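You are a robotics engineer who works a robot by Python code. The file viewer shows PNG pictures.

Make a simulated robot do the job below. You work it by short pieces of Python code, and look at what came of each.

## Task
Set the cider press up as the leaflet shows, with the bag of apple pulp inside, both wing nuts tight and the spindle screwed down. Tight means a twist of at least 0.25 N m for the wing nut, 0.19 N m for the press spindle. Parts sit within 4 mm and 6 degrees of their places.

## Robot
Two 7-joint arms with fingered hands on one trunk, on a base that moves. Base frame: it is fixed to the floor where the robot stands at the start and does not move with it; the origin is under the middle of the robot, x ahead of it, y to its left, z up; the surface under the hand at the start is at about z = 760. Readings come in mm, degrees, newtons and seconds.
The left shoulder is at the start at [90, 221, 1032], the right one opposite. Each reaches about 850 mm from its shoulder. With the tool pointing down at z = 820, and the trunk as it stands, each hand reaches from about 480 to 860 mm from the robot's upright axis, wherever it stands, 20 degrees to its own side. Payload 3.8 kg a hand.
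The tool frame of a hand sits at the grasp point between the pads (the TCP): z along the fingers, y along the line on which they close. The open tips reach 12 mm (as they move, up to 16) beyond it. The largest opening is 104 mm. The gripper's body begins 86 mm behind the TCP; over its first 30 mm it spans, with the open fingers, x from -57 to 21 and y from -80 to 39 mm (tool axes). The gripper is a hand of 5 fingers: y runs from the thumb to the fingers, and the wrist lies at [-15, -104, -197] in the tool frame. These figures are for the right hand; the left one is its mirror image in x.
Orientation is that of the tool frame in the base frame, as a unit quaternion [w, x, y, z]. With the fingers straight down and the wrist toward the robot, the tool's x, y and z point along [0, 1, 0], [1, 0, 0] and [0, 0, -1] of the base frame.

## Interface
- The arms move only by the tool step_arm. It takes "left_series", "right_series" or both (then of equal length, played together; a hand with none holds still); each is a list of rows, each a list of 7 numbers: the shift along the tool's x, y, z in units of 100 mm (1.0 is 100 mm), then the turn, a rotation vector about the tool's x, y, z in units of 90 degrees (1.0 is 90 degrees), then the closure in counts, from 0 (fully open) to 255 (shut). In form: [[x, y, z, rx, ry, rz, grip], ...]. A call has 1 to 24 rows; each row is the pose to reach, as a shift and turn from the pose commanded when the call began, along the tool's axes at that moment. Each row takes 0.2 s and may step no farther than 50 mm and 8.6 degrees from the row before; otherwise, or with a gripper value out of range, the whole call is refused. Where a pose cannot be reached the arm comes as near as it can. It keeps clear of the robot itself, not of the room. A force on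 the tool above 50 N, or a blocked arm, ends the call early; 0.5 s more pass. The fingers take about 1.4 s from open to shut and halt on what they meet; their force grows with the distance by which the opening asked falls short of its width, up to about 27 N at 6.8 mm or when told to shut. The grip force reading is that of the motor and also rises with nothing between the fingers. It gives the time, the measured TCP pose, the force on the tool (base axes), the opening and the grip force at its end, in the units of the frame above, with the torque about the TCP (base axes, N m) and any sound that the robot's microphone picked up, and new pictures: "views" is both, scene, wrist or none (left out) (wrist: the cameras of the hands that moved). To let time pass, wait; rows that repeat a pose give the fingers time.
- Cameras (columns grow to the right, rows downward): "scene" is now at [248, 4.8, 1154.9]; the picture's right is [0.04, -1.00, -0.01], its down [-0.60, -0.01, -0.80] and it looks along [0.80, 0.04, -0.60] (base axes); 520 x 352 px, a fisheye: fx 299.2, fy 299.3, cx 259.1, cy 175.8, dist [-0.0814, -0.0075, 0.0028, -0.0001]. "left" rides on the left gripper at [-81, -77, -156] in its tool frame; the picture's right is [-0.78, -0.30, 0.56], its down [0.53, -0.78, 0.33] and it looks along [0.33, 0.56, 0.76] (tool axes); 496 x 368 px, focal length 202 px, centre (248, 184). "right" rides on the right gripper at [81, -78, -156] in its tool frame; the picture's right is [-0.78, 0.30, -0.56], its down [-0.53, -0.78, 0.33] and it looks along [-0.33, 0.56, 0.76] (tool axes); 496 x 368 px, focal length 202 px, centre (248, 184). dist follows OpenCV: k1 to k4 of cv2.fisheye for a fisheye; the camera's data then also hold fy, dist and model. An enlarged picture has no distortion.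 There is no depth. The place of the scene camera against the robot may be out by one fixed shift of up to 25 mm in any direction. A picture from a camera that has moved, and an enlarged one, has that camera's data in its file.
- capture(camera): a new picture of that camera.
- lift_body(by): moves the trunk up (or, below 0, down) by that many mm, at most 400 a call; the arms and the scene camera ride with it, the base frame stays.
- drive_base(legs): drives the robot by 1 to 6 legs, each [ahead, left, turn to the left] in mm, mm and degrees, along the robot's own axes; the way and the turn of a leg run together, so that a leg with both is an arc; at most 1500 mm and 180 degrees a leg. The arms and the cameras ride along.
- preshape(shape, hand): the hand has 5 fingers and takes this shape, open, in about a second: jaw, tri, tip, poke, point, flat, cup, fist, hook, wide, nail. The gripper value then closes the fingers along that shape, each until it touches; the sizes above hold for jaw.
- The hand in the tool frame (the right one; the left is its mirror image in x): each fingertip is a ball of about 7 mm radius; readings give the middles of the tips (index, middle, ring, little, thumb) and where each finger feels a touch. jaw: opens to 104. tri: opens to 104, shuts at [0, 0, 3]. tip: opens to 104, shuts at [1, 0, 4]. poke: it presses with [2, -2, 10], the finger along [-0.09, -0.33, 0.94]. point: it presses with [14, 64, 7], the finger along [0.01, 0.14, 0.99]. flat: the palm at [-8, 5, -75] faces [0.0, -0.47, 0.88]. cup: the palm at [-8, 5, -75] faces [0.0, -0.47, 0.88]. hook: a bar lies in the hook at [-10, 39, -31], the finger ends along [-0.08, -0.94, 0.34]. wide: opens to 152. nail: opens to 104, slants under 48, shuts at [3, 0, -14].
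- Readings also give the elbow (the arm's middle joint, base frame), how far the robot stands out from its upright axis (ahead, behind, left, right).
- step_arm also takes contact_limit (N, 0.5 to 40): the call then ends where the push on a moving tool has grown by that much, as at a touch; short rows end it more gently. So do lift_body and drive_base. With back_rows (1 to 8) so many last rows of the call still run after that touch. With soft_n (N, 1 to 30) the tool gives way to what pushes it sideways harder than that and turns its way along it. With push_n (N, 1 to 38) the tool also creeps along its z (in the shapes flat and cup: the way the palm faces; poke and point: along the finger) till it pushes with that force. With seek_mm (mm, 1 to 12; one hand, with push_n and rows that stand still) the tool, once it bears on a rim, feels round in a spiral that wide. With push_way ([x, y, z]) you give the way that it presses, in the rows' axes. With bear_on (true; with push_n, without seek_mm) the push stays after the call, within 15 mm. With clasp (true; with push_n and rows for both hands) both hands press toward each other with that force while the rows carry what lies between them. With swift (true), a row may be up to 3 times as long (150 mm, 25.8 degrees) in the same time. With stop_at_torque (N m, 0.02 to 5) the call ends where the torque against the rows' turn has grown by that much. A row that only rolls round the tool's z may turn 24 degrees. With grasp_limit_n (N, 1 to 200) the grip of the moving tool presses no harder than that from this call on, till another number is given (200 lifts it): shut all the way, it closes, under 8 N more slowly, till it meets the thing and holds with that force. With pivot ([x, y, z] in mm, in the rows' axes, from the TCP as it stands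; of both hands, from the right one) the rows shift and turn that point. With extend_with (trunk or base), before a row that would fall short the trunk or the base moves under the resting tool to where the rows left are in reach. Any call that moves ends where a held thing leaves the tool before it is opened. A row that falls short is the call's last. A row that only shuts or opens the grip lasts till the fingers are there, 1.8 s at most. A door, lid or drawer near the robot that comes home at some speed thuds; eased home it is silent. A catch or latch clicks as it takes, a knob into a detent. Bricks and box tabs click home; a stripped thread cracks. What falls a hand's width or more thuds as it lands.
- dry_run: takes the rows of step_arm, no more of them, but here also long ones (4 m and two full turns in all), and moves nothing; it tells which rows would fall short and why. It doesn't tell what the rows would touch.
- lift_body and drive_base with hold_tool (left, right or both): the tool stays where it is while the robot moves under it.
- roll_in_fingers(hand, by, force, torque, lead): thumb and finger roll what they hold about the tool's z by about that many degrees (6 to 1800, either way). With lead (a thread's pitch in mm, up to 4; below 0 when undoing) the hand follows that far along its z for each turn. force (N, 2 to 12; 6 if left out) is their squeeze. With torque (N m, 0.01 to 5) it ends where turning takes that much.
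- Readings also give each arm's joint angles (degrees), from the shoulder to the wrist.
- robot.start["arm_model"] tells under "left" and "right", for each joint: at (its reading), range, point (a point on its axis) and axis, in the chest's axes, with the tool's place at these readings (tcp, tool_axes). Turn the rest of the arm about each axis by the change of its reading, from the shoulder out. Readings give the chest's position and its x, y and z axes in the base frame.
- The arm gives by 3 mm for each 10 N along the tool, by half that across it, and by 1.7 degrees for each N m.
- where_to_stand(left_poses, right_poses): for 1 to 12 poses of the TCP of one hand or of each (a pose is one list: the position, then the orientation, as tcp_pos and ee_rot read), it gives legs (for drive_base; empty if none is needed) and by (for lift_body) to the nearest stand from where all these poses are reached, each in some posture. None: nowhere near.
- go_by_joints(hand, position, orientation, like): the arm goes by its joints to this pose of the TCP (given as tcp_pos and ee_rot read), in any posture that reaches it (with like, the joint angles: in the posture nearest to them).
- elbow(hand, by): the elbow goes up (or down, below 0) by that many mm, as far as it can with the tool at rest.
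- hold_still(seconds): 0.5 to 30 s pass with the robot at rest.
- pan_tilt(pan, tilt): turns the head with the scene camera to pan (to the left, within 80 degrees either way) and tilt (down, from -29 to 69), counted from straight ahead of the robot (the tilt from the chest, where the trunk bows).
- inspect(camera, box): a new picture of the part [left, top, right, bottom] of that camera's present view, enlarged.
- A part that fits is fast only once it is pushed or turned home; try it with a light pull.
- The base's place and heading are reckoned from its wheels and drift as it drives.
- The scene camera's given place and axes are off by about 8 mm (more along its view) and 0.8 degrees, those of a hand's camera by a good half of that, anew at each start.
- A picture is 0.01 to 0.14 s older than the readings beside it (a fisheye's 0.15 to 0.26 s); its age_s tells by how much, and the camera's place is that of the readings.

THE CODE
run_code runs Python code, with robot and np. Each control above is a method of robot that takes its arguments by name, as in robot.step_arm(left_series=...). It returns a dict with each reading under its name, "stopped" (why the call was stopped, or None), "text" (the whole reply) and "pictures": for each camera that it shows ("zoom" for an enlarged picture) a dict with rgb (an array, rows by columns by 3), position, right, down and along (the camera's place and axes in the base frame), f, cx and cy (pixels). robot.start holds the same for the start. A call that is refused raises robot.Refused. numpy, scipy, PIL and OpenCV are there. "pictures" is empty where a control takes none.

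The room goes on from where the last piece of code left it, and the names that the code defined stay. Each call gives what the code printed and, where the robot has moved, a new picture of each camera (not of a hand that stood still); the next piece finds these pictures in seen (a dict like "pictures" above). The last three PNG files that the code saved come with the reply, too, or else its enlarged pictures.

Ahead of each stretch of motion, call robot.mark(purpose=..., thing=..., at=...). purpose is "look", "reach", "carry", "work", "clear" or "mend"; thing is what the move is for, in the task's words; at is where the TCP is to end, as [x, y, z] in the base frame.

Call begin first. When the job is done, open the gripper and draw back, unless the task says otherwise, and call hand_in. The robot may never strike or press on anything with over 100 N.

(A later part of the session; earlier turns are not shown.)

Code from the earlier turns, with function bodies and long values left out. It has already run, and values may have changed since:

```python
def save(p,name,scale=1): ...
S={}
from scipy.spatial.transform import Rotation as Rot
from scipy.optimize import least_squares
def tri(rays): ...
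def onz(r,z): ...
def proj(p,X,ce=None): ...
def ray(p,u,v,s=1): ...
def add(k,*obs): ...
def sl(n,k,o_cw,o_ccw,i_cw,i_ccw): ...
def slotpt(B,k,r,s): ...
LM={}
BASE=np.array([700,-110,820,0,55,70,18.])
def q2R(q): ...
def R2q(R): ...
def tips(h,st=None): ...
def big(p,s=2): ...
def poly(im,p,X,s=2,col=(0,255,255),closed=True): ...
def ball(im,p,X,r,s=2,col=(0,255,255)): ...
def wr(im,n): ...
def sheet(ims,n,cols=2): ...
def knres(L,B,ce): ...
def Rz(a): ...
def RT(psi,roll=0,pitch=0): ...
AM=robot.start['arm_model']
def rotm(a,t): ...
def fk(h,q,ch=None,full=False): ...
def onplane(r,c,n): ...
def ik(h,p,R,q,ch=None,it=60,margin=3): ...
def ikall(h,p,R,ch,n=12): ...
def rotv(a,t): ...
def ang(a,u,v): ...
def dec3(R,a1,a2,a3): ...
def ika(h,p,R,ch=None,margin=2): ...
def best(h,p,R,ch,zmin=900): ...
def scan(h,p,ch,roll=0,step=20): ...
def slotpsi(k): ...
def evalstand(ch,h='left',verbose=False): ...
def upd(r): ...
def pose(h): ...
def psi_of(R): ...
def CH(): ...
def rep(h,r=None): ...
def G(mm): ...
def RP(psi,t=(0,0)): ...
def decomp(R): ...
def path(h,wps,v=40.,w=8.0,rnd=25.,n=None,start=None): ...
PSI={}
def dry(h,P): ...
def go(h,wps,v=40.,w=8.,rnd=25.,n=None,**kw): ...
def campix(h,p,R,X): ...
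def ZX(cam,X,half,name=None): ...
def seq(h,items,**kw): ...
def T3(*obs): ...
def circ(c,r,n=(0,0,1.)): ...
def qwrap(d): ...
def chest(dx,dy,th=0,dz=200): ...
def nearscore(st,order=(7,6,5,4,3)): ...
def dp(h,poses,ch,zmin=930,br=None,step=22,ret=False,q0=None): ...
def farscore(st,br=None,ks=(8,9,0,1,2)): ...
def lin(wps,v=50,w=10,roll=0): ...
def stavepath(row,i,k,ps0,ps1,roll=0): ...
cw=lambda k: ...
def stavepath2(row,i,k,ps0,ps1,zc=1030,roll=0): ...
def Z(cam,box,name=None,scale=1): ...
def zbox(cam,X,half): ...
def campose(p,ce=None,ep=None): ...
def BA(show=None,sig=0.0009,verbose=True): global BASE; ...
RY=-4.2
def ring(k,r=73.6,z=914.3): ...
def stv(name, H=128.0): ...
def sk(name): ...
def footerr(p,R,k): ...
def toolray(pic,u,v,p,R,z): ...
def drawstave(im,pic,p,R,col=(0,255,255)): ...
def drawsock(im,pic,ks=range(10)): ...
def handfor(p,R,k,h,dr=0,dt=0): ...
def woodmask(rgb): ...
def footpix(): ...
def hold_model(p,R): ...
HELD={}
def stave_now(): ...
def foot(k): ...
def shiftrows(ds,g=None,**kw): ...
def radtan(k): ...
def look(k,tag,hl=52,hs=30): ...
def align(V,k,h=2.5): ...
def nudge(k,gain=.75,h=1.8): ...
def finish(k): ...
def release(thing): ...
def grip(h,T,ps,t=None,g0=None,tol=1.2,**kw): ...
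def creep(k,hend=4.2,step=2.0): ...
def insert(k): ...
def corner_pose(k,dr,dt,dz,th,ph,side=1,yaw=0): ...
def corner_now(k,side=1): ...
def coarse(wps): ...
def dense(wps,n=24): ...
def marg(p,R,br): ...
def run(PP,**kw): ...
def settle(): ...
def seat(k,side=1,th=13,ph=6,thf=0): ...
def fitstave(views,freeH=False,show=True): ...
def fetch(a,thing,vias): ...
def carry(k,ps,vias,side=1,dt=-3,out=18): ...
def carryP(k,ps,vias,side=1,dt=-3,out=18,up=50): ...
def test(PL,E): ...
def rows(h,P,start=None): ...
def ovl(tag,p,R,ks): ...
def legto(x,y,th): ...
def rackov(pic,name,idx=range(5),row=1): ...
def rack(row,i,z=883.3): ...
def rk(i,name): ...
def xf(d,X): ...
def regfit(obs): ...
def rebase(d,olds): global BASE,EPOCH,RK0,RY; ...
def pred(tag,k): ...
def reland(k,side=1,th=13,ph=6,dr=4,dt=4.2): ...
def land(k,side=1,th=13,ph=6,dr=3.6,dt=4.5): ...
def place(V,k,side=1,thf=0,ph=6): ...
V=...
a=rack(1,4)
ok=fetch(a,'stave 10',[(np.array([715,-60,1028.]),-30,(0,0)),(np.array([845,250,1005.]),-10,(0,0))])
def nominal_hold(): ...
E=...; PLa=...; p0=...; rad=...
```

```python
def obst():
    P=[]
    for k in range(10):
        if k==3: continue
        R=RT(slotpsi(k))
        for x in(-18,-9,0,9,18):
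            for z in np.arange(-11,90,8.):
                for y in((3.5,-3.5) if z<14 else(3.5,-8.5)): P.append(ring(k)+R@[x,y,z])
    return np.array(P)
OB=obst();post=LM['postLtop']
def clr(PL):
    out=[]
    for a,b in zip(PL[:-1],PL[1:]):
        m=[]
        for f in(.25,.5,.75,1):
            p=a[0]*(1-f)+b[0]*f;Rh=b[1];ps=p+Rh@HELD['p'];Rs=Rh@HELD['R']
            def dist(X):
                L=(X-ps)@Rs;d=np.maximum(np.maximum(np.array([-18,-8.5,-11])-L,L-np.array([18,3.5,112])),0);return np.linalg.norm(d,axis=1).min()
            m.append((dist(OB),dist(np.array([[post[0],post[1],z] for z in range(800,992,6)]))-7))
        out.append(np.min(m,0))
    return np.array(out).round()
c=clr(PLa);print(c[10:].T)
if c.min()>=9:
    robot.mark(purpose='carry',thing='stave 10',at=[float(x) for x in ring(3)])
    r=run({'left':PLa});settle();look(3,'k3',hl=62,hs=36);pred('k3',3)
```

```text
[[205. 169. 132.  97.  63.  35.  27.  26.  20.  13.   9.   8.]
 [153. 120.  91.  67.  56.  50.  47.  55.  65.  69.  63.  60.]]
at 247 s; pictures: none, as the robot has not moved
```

```python
P0=PSI['left'];PSI['left']=slotpsi(3)
A=corner_pose(3,-17,.7,11,13,4.5,1,0);PSI['left']=P0;t=decomp(A[1])[1]
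PLa=path('left',[(p0+[0,0,42],RY,(0,0)),(p0+[-12,-35,135],RY-4,(0,0)),(np.array([845,-55,1065.]),-62,(0,0)),(A[0]+[0,0,118]-rad*6,A[3],(5,-2)),(A[0]+[0,0,60]-rad*8,A[3],t),(A[0],A[3],t)],v=40,rnd=22)
c=clr(PLa);print(c[10:].T,test(PLa,E))
if c.min()>=9:
    robot.mark(purpose='carry',thing='stave 10',at=[float(x) for x in ring(3)])
    r=run({'left':PLa});settle();look(3,'k3',hl=62,hs=36);pred('k3',3)
```

```text
[[205. 170. 133.  97.  64.  36.  27.  26.  20.  14.  11.   9.]
 [153. 121.  91.  67.  56.  50.  47.  55.  66.  69.  65.  62.]] every row is in reach
left t 251.9 p [ 758.9 -134.4  948.2] psi -75.2 tilt [12.41 -4.64] F [0.0, -0.6, -0.5] T [0.02, -0.03, -0.03] open 2.5 gf 10.3 q [84.9, 37.3, -97.9, 91.0, 91.3, -53.9, -6.4] stop: None
    left_touch: [[-9.0, 2.4, 3.2], [9.3, 1.1, 3.9], -, -, [-0.4, -6.0, 2.9]] | left joints allow a turn about the tool's z of: [80.0, -170.0] | stops so far: 1
l {'bo-': (598, 254), 'bo+': (413, 344), 'bi-': (566, 187), 'bi+': (387, 278), 'so-': (320, 140), 'so+': (85, 270), 'ti-': (164, 9), 'ti+': (-52, 140)}
   {'2i+': (427, 355), '2i-': (213, 306), '2o-': (199, 401), '2o+': (415, 456), '3i+': (648, 251), '3i-': (437, 354), '3o-': (485, 450), '3o+': (703, 349), '4i+': (758, 23), '4i-': (656, 243), '4o-': (756, 295), '4o+': (861, 69)}
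s {'bo-': (539, 705), 'bo+': (498, 531), 'bi-': (610, 711), 'bi+': (567, 538), 'so-': (803, 279), 'so+': (746, 100), 'ti-': (961, 151), 'ti+': (903, -9)}
   {'2i+': (468, 571), '2i-': (577, 403), '2o-': (485, 360), '2o+': (374, 525), '3i+': (509, 792), '3i-': (466, 580), '3o-': (362, 585), '3o+': (401, 798), '4i+': (709, 978), '4i-': (515, 802), '4o-': (437, 861), '4o+': (631, 1042)}
at 252 s; pictures: scene, left, a.png, b.png
```

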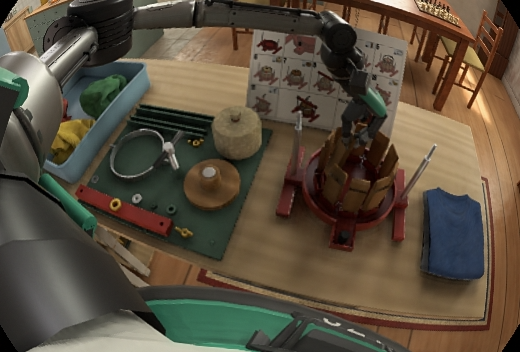

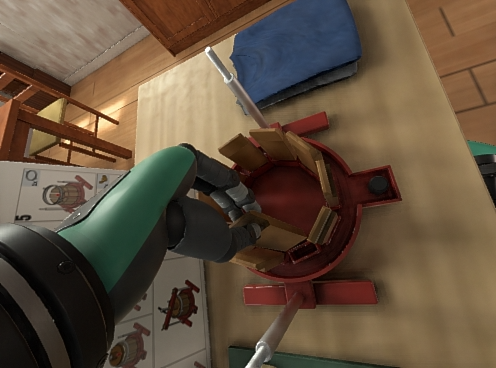

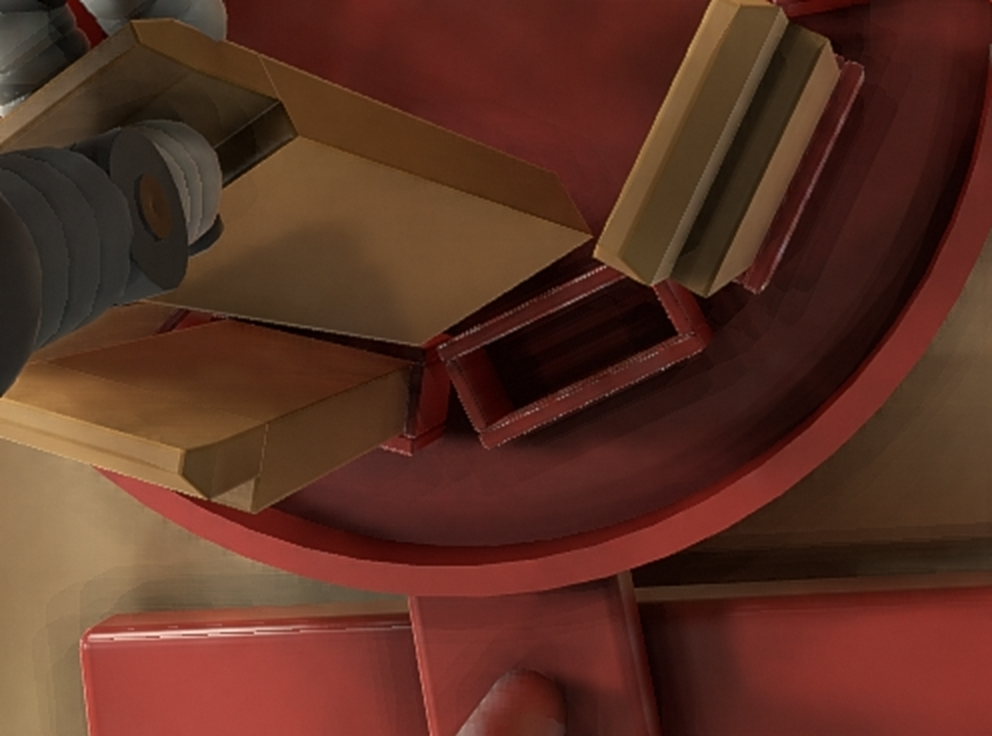

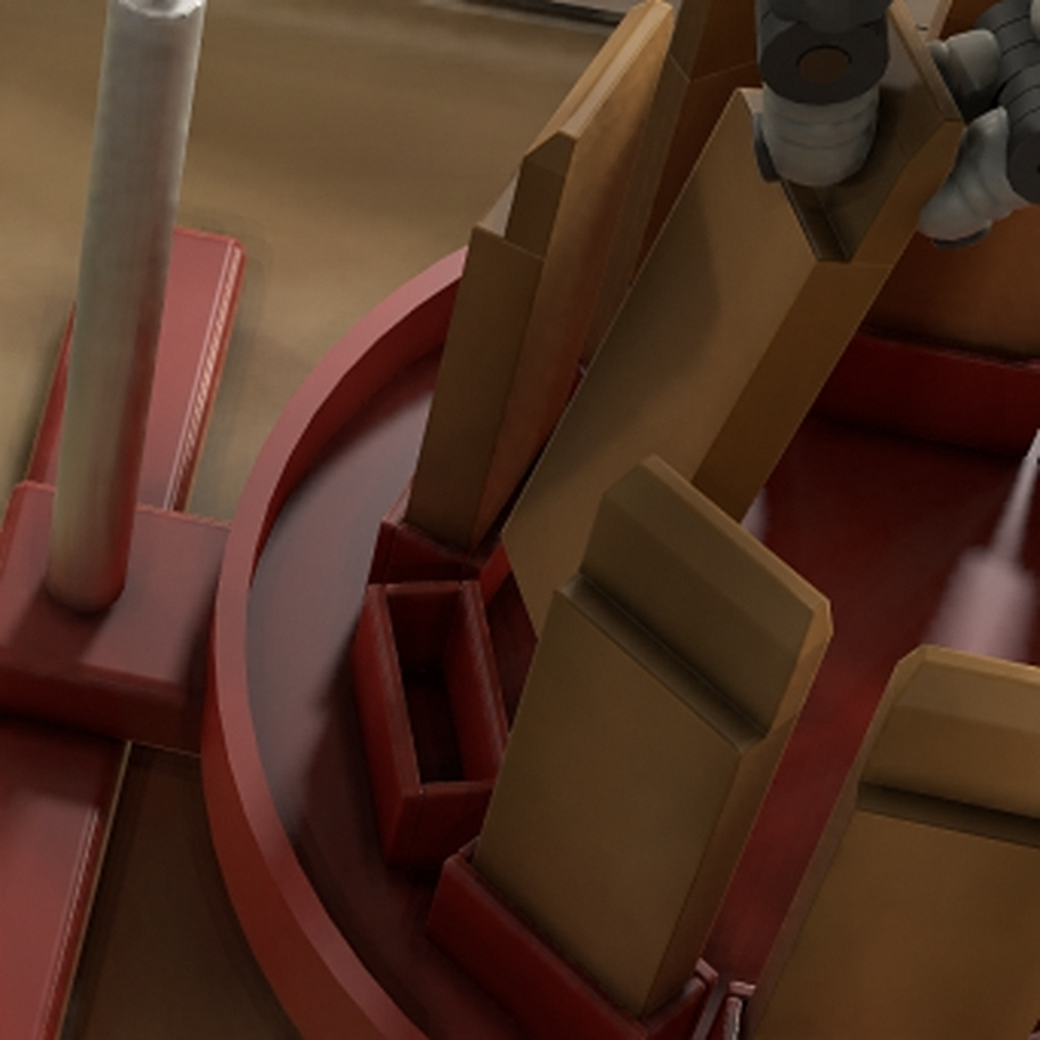

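```python
V=[(S['k3l'],{'bo-':(593,236),'bo+':(421,346),'bi-':(557,175),'so-':(299,135),'ti-':(135,19)},{'3i-':(437,348),'3o-':(488,447),'3o+':(703,347),'2o+':(413,454),'4o-':(757,293),'4o+':(860,65)}),
   (S['k3s'],{'bo+':(502,534),'so-':(817,261),'so+':(738,89),'ti-':(952,119)},{'3i-':(476,580),'3o-':(369,585),'3o+':(408,797),'2o+':(382,524),'4o-':(444,860),'4i+':(717,978)})]
p,R,H=fitstave(V);hold_model(p,R);print(corner_now(3),decomp(R),slotpsi(3))
```

```text
stave in tool: off [ 3.89 -1.83  1.14] rot [-0.14 -1.66 -4.82] rms 0.86 max 4.3
[-15.58  -1.23  10.52] (np.float64(-69.72668461342684), array([12.71, -5.16])) -74.02145266813508
at 252 s; pictures: none, as the robot has not moved
```

```python
ok=place(V,3,ph=4.5);print(ok);look(3,'k3b',hl=62,hs=40);print(stave_now()[0],decomp(stave_now()[1]))
```

```text
stave in tool: off [ 3.89 -1.83  1.14] rot [-0.14 -1.66 -4.82] rms 0.86 max 4.3
corner [-15.58  -1.23  10.52]
left t 254.8 p [ 744.1 -120.   934. ] psi -80.5 tilt [12.69 -4.25] F [0.1, -0.9, -0.7] T [-0.02, 0.02, 0.01] open 2.6 gf 9.7 q [83.2, 39.8, -98.0, 94.1, 91.1, -53.7, -11.7] stop: stopped in row 8 (left hand): the force on the tool changed by as much as was asked; the commanded pose now lies on the row's line, as far along as the tool got
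    left_touch: [[-9.1, 2.0, 4.0], [8.6, 0.7, 2.8], -, -, [-0.2, -6.4, 2.9]] | left joints allow a turn about the tool's z of: [100.0, -200.0] | stops so far: 1 | stopped in row 8 (left hand): the force on the tool changed by as much as was asked; the commanded pose now lies on the row's line, as far along as the tool got
corner [ 0.72  7.89 -2.19]
False
[ 747.5  -117.31  933.01] (np.float64(-75.04937900934833), array([12.95, -4.75]))
at 255 s; pictures: scene, left, a.png, b.png
```

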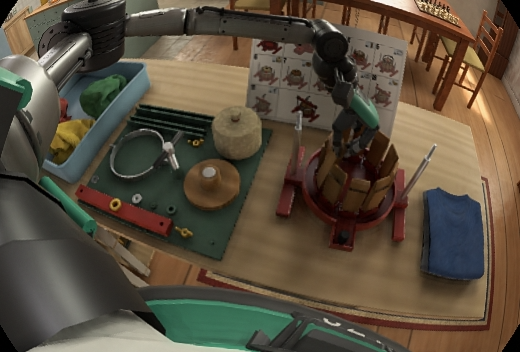

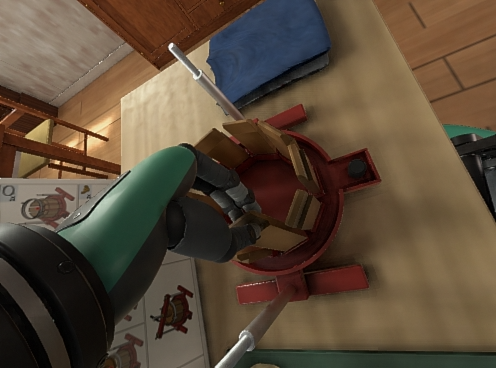

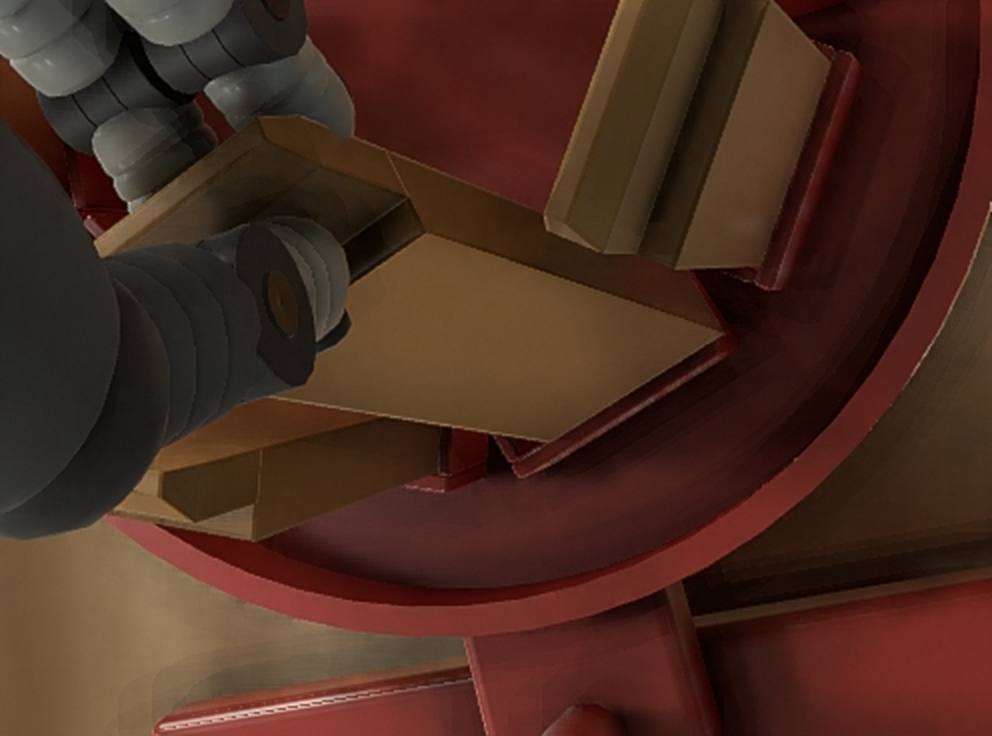

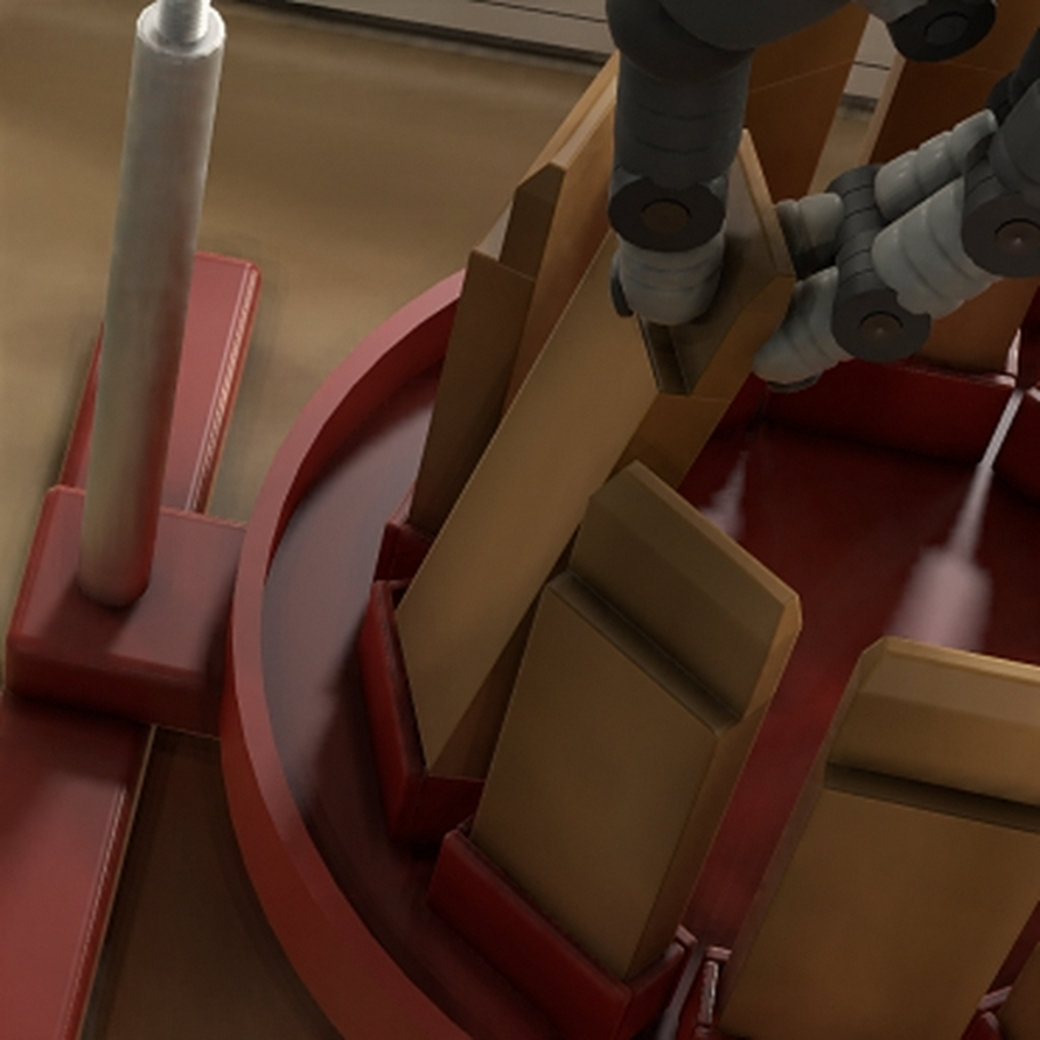

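```python
ok=seat(3,ph=4.5);print(ok);look(3,'k3c',hl=62,hs=40);print(stave_now()[0],decomp(stave_now()[1]))
```

```text
left t 258.1 p [735.1 -96.  914.3] psi -78.9 tilt [0.52 1.78] F [-0.2, -0.8, 0.5] T [0.0, -0.01, 0.0] open 2.3 gf 10.0 q [77.1, 52.4, -98.1, 106.3, 79.9, -37.4, -10.6] stop: stopped in row 11 (left hand): the force on the tool changed by as much as was asked; the commanded pose now lies on the row's line, as far along as the tool got
    left_touch: [[-8.8, 0.7, 3.0], [9.2, -0.5, 3.5], -, -, [0.8, -6.6, 2.9]] | left joints allow a turn about the tool's z of: [160.0, -170.0] | stops so far: 1 | stopped in row 11 (left hand): the force on the tool changed by as much as was asked; the commanded pose now lies on the row's line, as far along as the tool got
corner [  1.54   0.69 -22.85]
True
[738.59 -93.44 913.29] (np.float64(-74.04049936318599), array([0.29, 0.15]))
at 258 s; pictures: scene, left, a.png, b.png
```

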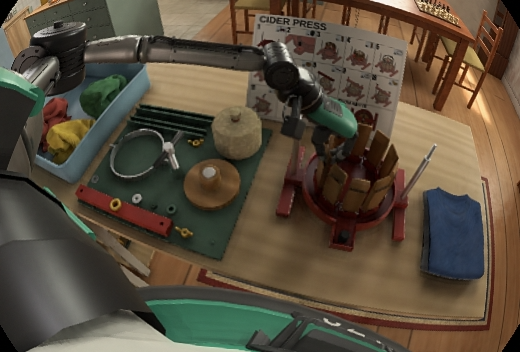

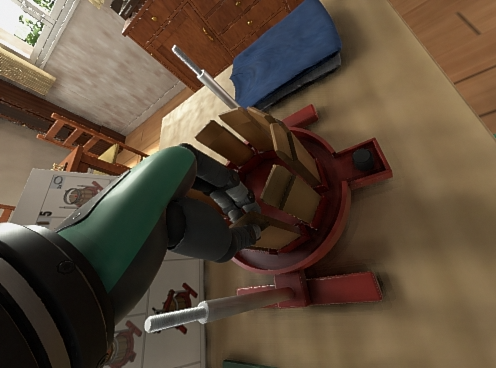

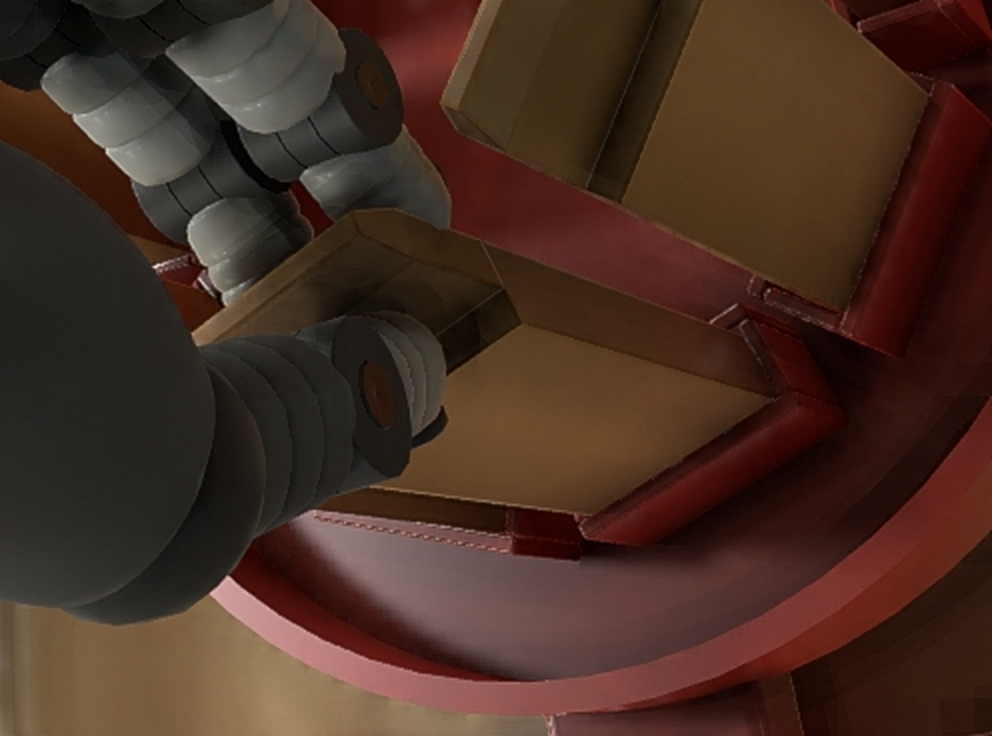

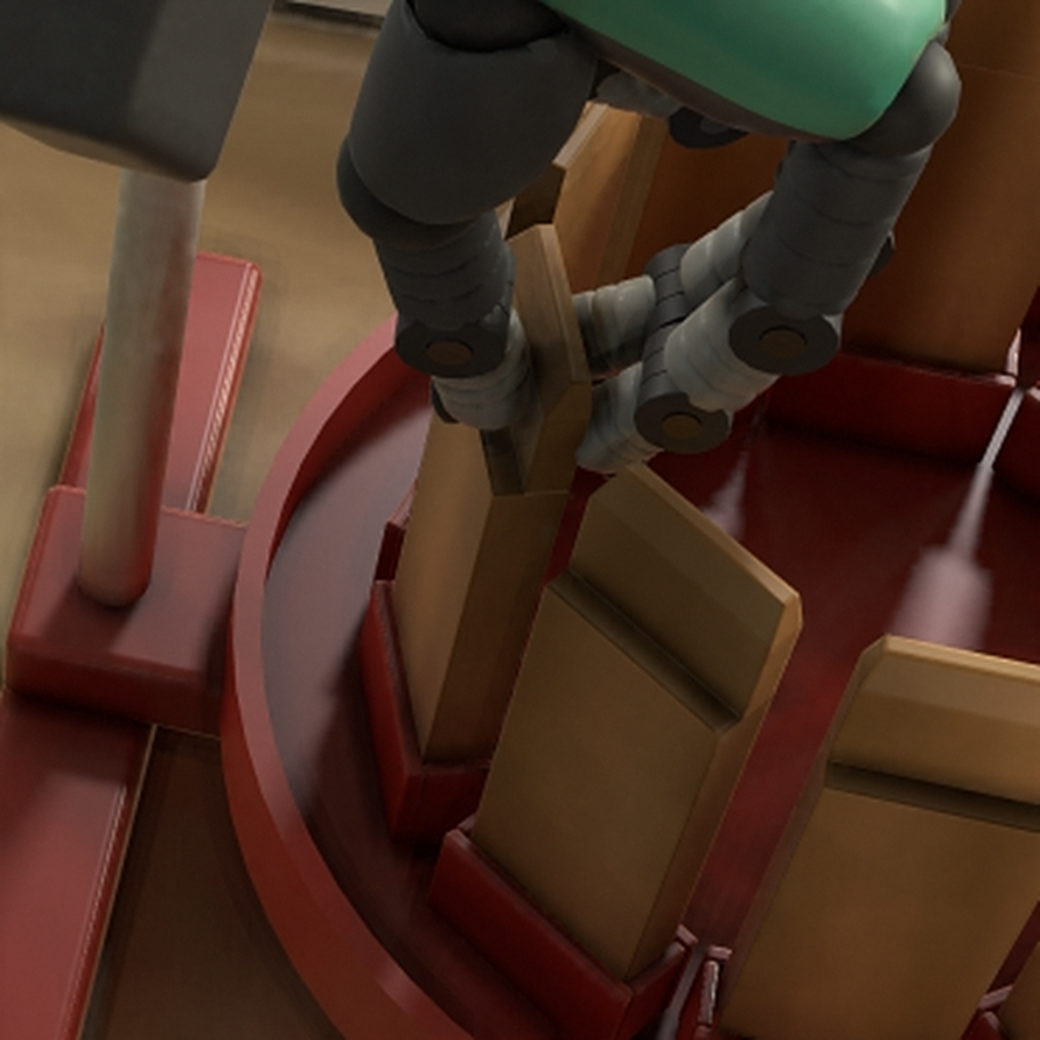

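```python
S['hp']=ZX('scene',np.array([750,380,780.]),46,'a.png')
S['lf']=Z('scene',[325,25,405,105],'b.png',2)
save(S['hoop'],'c.png',2)
```

```text
at 258 s; pictures: a.png, b.png, c.png
```

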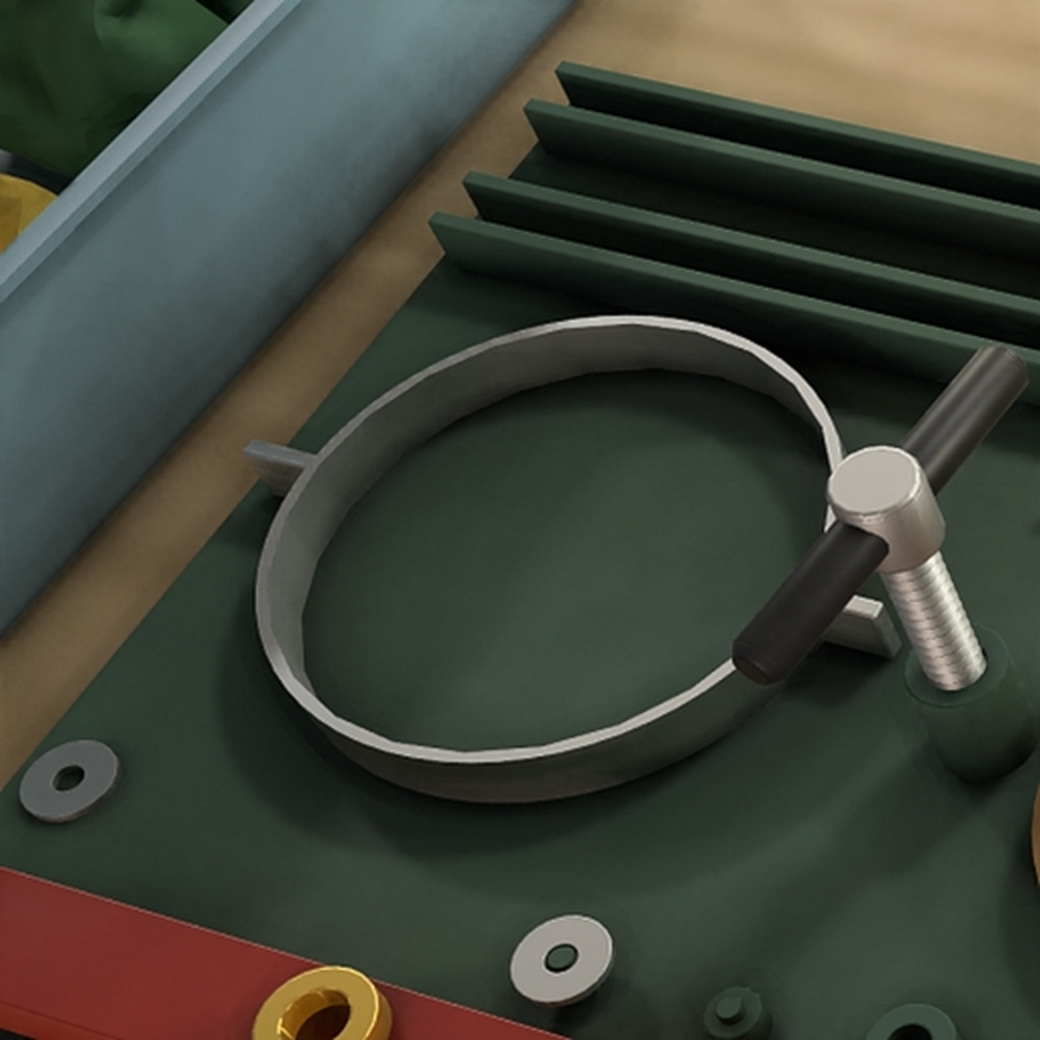

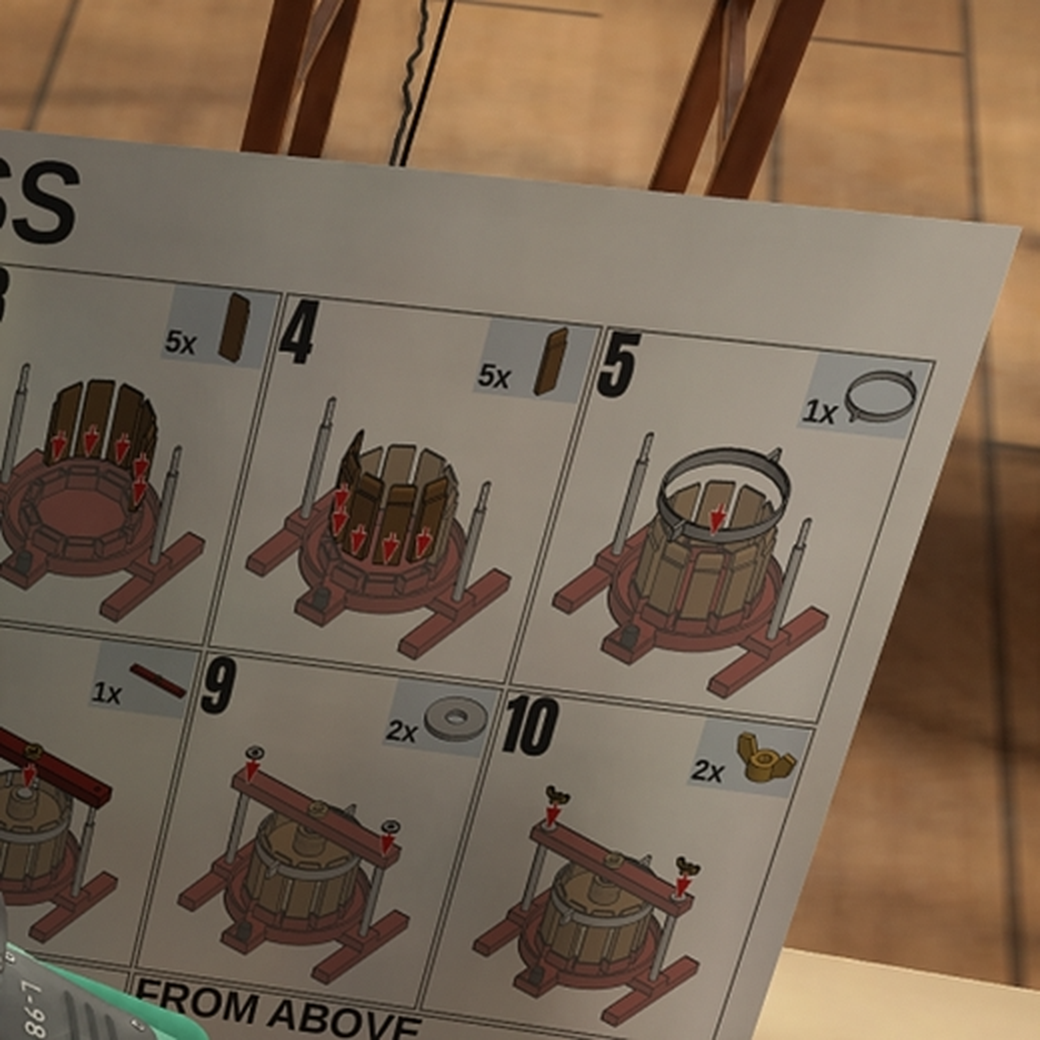

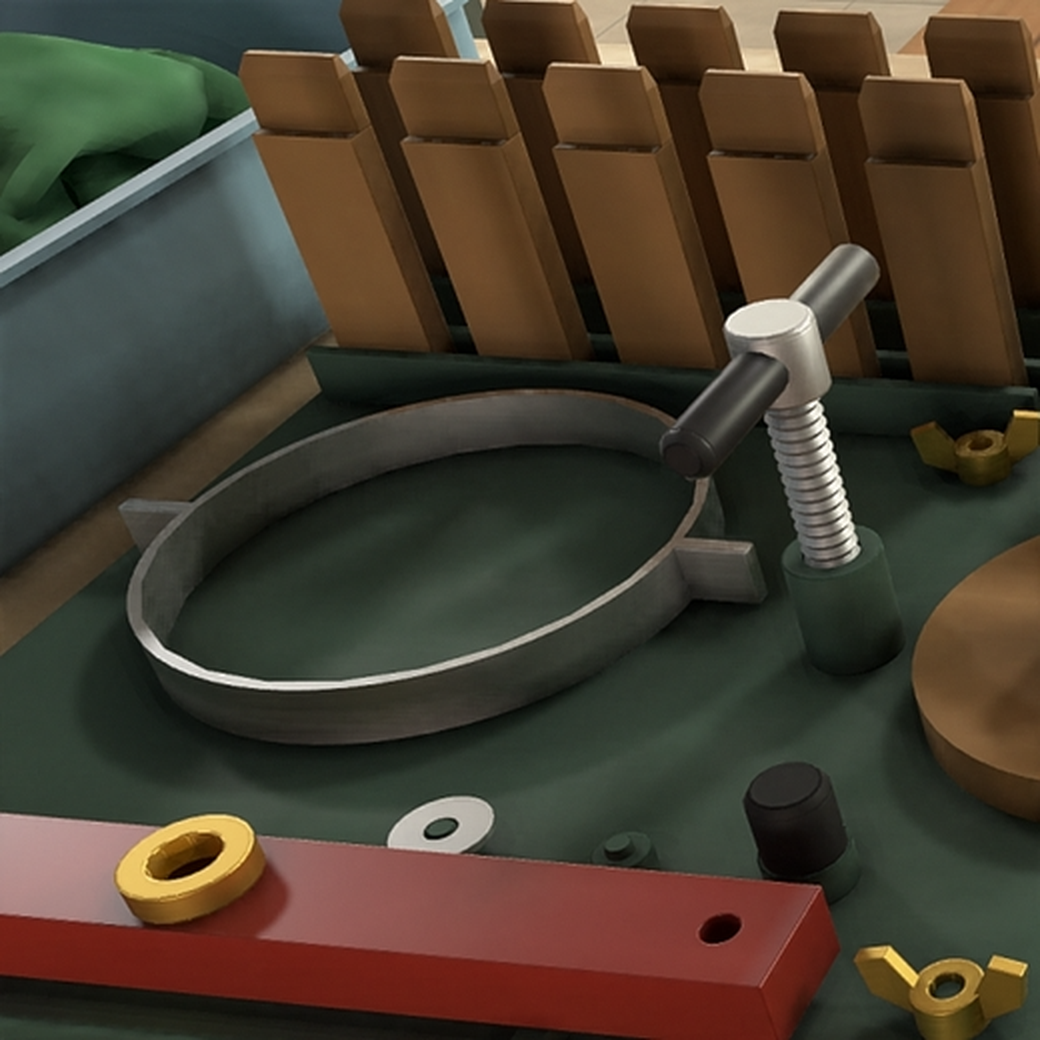

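```python
def raycirc(pic,uvs,c,n,R):
    """pixel residual (2x px) of picks from a 3D circle"""
    n=n/np.linalg.norm(n);a=np.cross(n,[0,1.,0]);a/=np.linalg.norm(a);b=np.cross(n,a);t=np.linspace(0,2*np.pi,721)[:,None]
    U=proj(pic,c+R*(a*np.cos(t)+b*np.sin(t)))*2;out=[]
    for q in np.array(uvs,float):
        i=np.argmin(((U[:-1]-q)**2).sum(1));d=U[i+1]-U[i-1 if i else -2];d/=np.linalg.norm(d);e=q-U[i];out.append(e[0]*d[1]-e[1]*d[0])
    return np.array(out)
A1=[(262,592),(268,645),(300,695),(350,730),(420,751),(500,756),(600,738),(680,703),(730,663),(835,450),(815,400),(770,355),(700,326),(640,320),(560,327),(480,347),(420,377),(360,415),(320,458),(285,510)]
A2=[(133,600),(145,645),(200,675),(300,686),(400,678),(500,652),(600,603),(680,538),(703,490),(640,405),(560,393),(480,396),(400,411),(300,447),(200,502),(150,556)]
f=lambda x:np.r_[raycirc(S['hp'],A1,x[:3],np.array([0,0,1.]),x[3]),raycirc(S['hoop'],A2,x[:3],np.array([0,0,1.]),x[3])]
o=least_squares(f,[750,380,788,82.],diff_step=1e-4);print(o.x,np.sqrt(np.mean(o.fun**2)),o.fun.round())
a=T3(('hp',877,609),('hoop',750,549));b=T3(('hp',248,445),('hoop',123,503));T3(('hp',893,656),('hoop',757,603))
print((a+b)/2,np.linalg.norm(a-b),np.degrees(np.arctan2(*(b-a)[1::-1])))
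for uv in [(893,656),(500,802),(640,369)]: print(onz(ray(S['hp'],*uv,2),767.5))
print({k:LM[k].round(1) for k in['lugR','spindle','washA','plate','knot','nutA','nutB','beamnut','beamholeR','postLtop','postRtop','postLsh','postRsh','matFR','matNR']})
```

```text
[751.3  387.92 787.09  81.7 ] 3.223515261865016 [ 4.  2.  2.  3.  3.  1. -2. -3.  1. -3. -4. -3. -1.  2.  4.  2.  4.  1.  4.  4. -7. -9. -3.  2.  1.  0.  3.  3.  4. -0.  0. -0. -1.  0. -4. -4.]
[744.04 283.61 785.48] [0.77 0.77]
[759.76 493.49 787.1 ] [1.45 1.45]
[741.49 284.33 766.44] [1.61 1.61]
[751.9  388.55 786.29] 210.48314737461152 85.71497814074777
[740.82 281.94 767.5 ]
[670.16 369.43 767.5 ]
[827.95 405.26 767.5 ]
{'lugR': array([744.7, 284.2, 786.3]), 'spindle': array([719. , 245.9, 879.8]), 'washA': array([623.7, 324.2, 778.5]), 'plate': array([708.2, 152.2, 822.9]), 'knot': array([844.3, 127.3, 883.3]), 'nutA': array([572.9, 172.1, 779.5]), 'nutB': array([818.7, 234.6, 778.9]), 'beamnut': array([581.1, 357.2, 806. ]), 'beamholeR': array([571.2, 222.7, 798.1]), 'postLtop': array([763.8, -29.2, 988.6]), 'postRtop': array([ 749. , -296.6,  989.3]), 'postLsh': array([763.7, -29.3, 947. ]), 'postRsh': array([ 752.9, -299.4,  947.2]), 'matFR': array([913.8,  50.6, 765.7]), 'matNR': array([537.4,  80.2, 766.1])}
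at 258 s; pictures: none, as the robot has not moved
```

```python
HC=np.array([751.5,388.,787.]);ps0=30.;tl=(-15.,0.)
g0=HC-81.7*np.array([np.cos(np.radians(ps0)),np.sin(np.radians(ps0)),0]);g0[2]=782
print('washB',onz(ray(S['hp'],68,778,2),769.5),g0)
p0,Rh=pose('left');ps,t=decomp(Rh)
WP=[(p0+[0,0,55],None,t),(np.array([705,-30,1025.]),-55,(0,0)),(np.array([682,300,950.]),18,(-10,0),G(20)),(g0+[0,0,80],ps0,tl),(g0+[0,0,13],ps0,tl)]
PL=path('left',WP,v=42,rnd=22);print(len(PL),test(PL,(g0,RP(ps0,tl),G(20),ps0)))
g1=BASE[:3]-81.7*np.array([np.cos(np.radians(-57.7)),np.sin(np.radians(-57.7)),0]);g1[2]=930
P2=[(g0,RP(ps0,tl))]+[(q[0],q[1]) for q in path('left',[(g0+[0,0,130],ps0,tl),(np.array([700,100,1050.]),-30,tl),(g1+[0,0,110],-57.7,tl),(g1,-57.7,tl)],start=(g0,RP(ps0,tl)))]
print(dp('left',P2,CH(),br=-1))
```

```text
washB [649.99 491.81 769.5 ] [680.75 347.15 782.  ]
19 every row is in reach
(-1, 7)
at 258 s; pictures: scene
```

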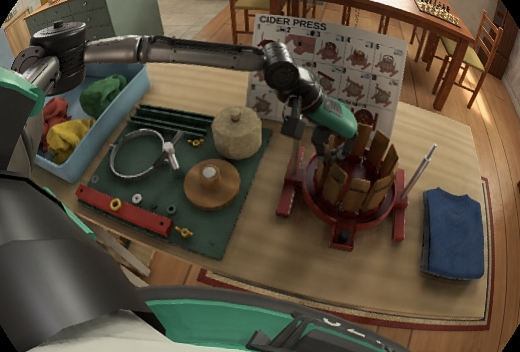

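```python
ch=CH();print('shoulder',ch[0]+ch[1]@AM['left']['P'][1],AM['left']['rg'].tolist(),AM['left']['d4'].min(),AM['left']['d4'].max())
def trial(ps0,via,psv,tl,up=110,ps1=None):
    ps1=ps0-87.7 if ps1 is None else ps1
    u=lambda a:np.array([np.cos(np.radians(a)),np.sin(np.radians(a)),0])
    g0=HC-81.7*u(ps0);g0[2]=782;g1=BASE[:3]-81.7*u(ps1);g1[2]=925
    P0=PSI['left'];PSI['left']=ps0
    P2=[(g0,RP(ps0,tl))]+[(q[0],q[1]) for q in path('left',[(g0+[0,0,120],ps0,tl),(np.array(via,float),psv,tl),(g1+[0,0,up],ps1,tl),(g1,ps1,tl)],start=(g0,RP(ps0,tl)))]
    PSI['left']=P0
    return [dp('left',P2,ch,br=b) for b in(-1,1)]
for tl_ in [(-15,0),(-25,0),(0,0)]:
  for via,psv in [((700,100,1030),-30),((780,200,1000),0),((800,120,1030),-20),((760,150,1030),-45)]:
    print(tl_,via,psv,trial(30,via,psv,tl_))
```

```text
shoulder [ 357.28  137.77 1268.96] [[-66.0, 170.0], [-23.0, 147.0], [-147.0, 147.0], [2.0, 144.0], [-164.0, 164.0], [-115.0, 115.0], [-172.0, 172.0]] 250.23775918186658 622.8634127363347
(-15, 0) (700, 100, 1030) -30 [(-1, 8), (-1, 2)]
(-15, 0) (780, 200, 1000) 0 [(np.float64(5.846774248797669), None), (-1, 2)]
(-15, 0) (800, 120, 1030) -20 [(np.float64(7.382420973840022), None), (-1, 2)]
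(-15, 0) (760, 150, 1030) -45 [(np.float64(8.686424415396257), None), (-1, 2)]
(-25, 0) (700, 100, 1030) -30 [(-1, 8), (-1, 8)]
(-25, 0) (780, 200, 1000) 0 [(np.float64(3.7822047026454473), None), (np.float64(0.11214525896946304), None)]
(-25, 0) (800, 120, 1030) -20 [(np.float64(6.310228111696309), None), (np.float64(1.882412109121276), None)]
(-25, 0) (760, 150, 1030) -45 [(np.float64(8.61458279716178), None), (np.float64(8.541878527740367), None)]
(0, 0) (700, 100, 1030) -30 [(np.float64(2.0128774818050186), None), (-1, 0)]
(0, 0) (780, 200, 1000) 0 [(np.float64(12.81528326633716), None), (-1, 0)]
(0, 0) (800, 120, 1030) -20 [(np.float64(13.040338848231658), None), (-1, 0)]
(0, 0) (760, 150, 1030) -45 [(np.float64(13.035044827823333), None), (-1, 0)]
at 258 s; pictures: none, as the robot has not moved
```

```python
release('stave 10')
p0,Rh=pose('left');ps,t=decomp(Rh)
WP=[(p0+[0,0,55],None,t),(np.array([722,-45,1025.]),-62,(0,0)),(np.array([720,150,1000.]),-15,(-4,0)),(np.array([686,325,915.]),22,(-12,0),G(20)),(g0+[0,0,70],ps0,tl),(g0+[0,0,16],ps0,tl)]
PL=path('left',WP,v=42,rnd=22);t_=test(PL,(g0,RP(ps0,tl),G(20),ps0));print(len(PL),t_)
if 'every row' in t_:
    robot.mark(purpose='reach',thing='hoop',at=[float(x) for x in g0])
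    r=run({'left':PL});print(tips('left'))
    S['h1']=ZX('left',g0+[15,10,0],60,'a.png')
    im=big(S['h1']);poly(im,S['h1'],circ(HC,80.2));poly(im,S['h1'],circ(HC,83.2));poly(im,S['h1'],circ(HC-[0,0,19.5],83.2),col=(255,0,0));wr(im,'a.png')
    S['rg']=ZX('scene',ring(0,r=0,z=880),62,'b.png')
```

```text
left t 259.8 p [735.3 -96.1 913.7] psi -78.9 tilt [0.63 1.79] F [0.1, -0.5, 0.5] T [0.01, 0.0, -0.02] open 26.8 gf 0.0 q [77.1, 52.5, -98.1, 106.3, 79.9, -37.4, -10.6] stop: None
    left_mean force: [-0.14, -0.09, 0.31] | right_mean force: [-0.06, -0.05, 0.1] | left joints allow a turn about the tool's z of: [160.0, -170.0] | stops so far: 1
18 every row is in reach
left t 263.9 p [682.5 347.1 796.2] psi 29.7 tilt [-15.16  -0.24] F [-0.5, 0.2, -0.6] T [-0.01, 0.0, -0.02] open 19.3 gf 0.1 q [74.6, 90.5, -138.0, 113.5, -17.5, -59.2, 140.4] stop: None
    left joints allow a turn about the tool's z of: [60.0, -70.0] | stops so far: 1
[[701.37 348.86 796.35]
 [693.64 364.49 796.76]
 [650.86 358.9  848.14]
 [642.44 366.22 854.46]
 [667.86 338.73 787.7 ]]
at 264 s; pictures: scene, left, a.png, b.png
```

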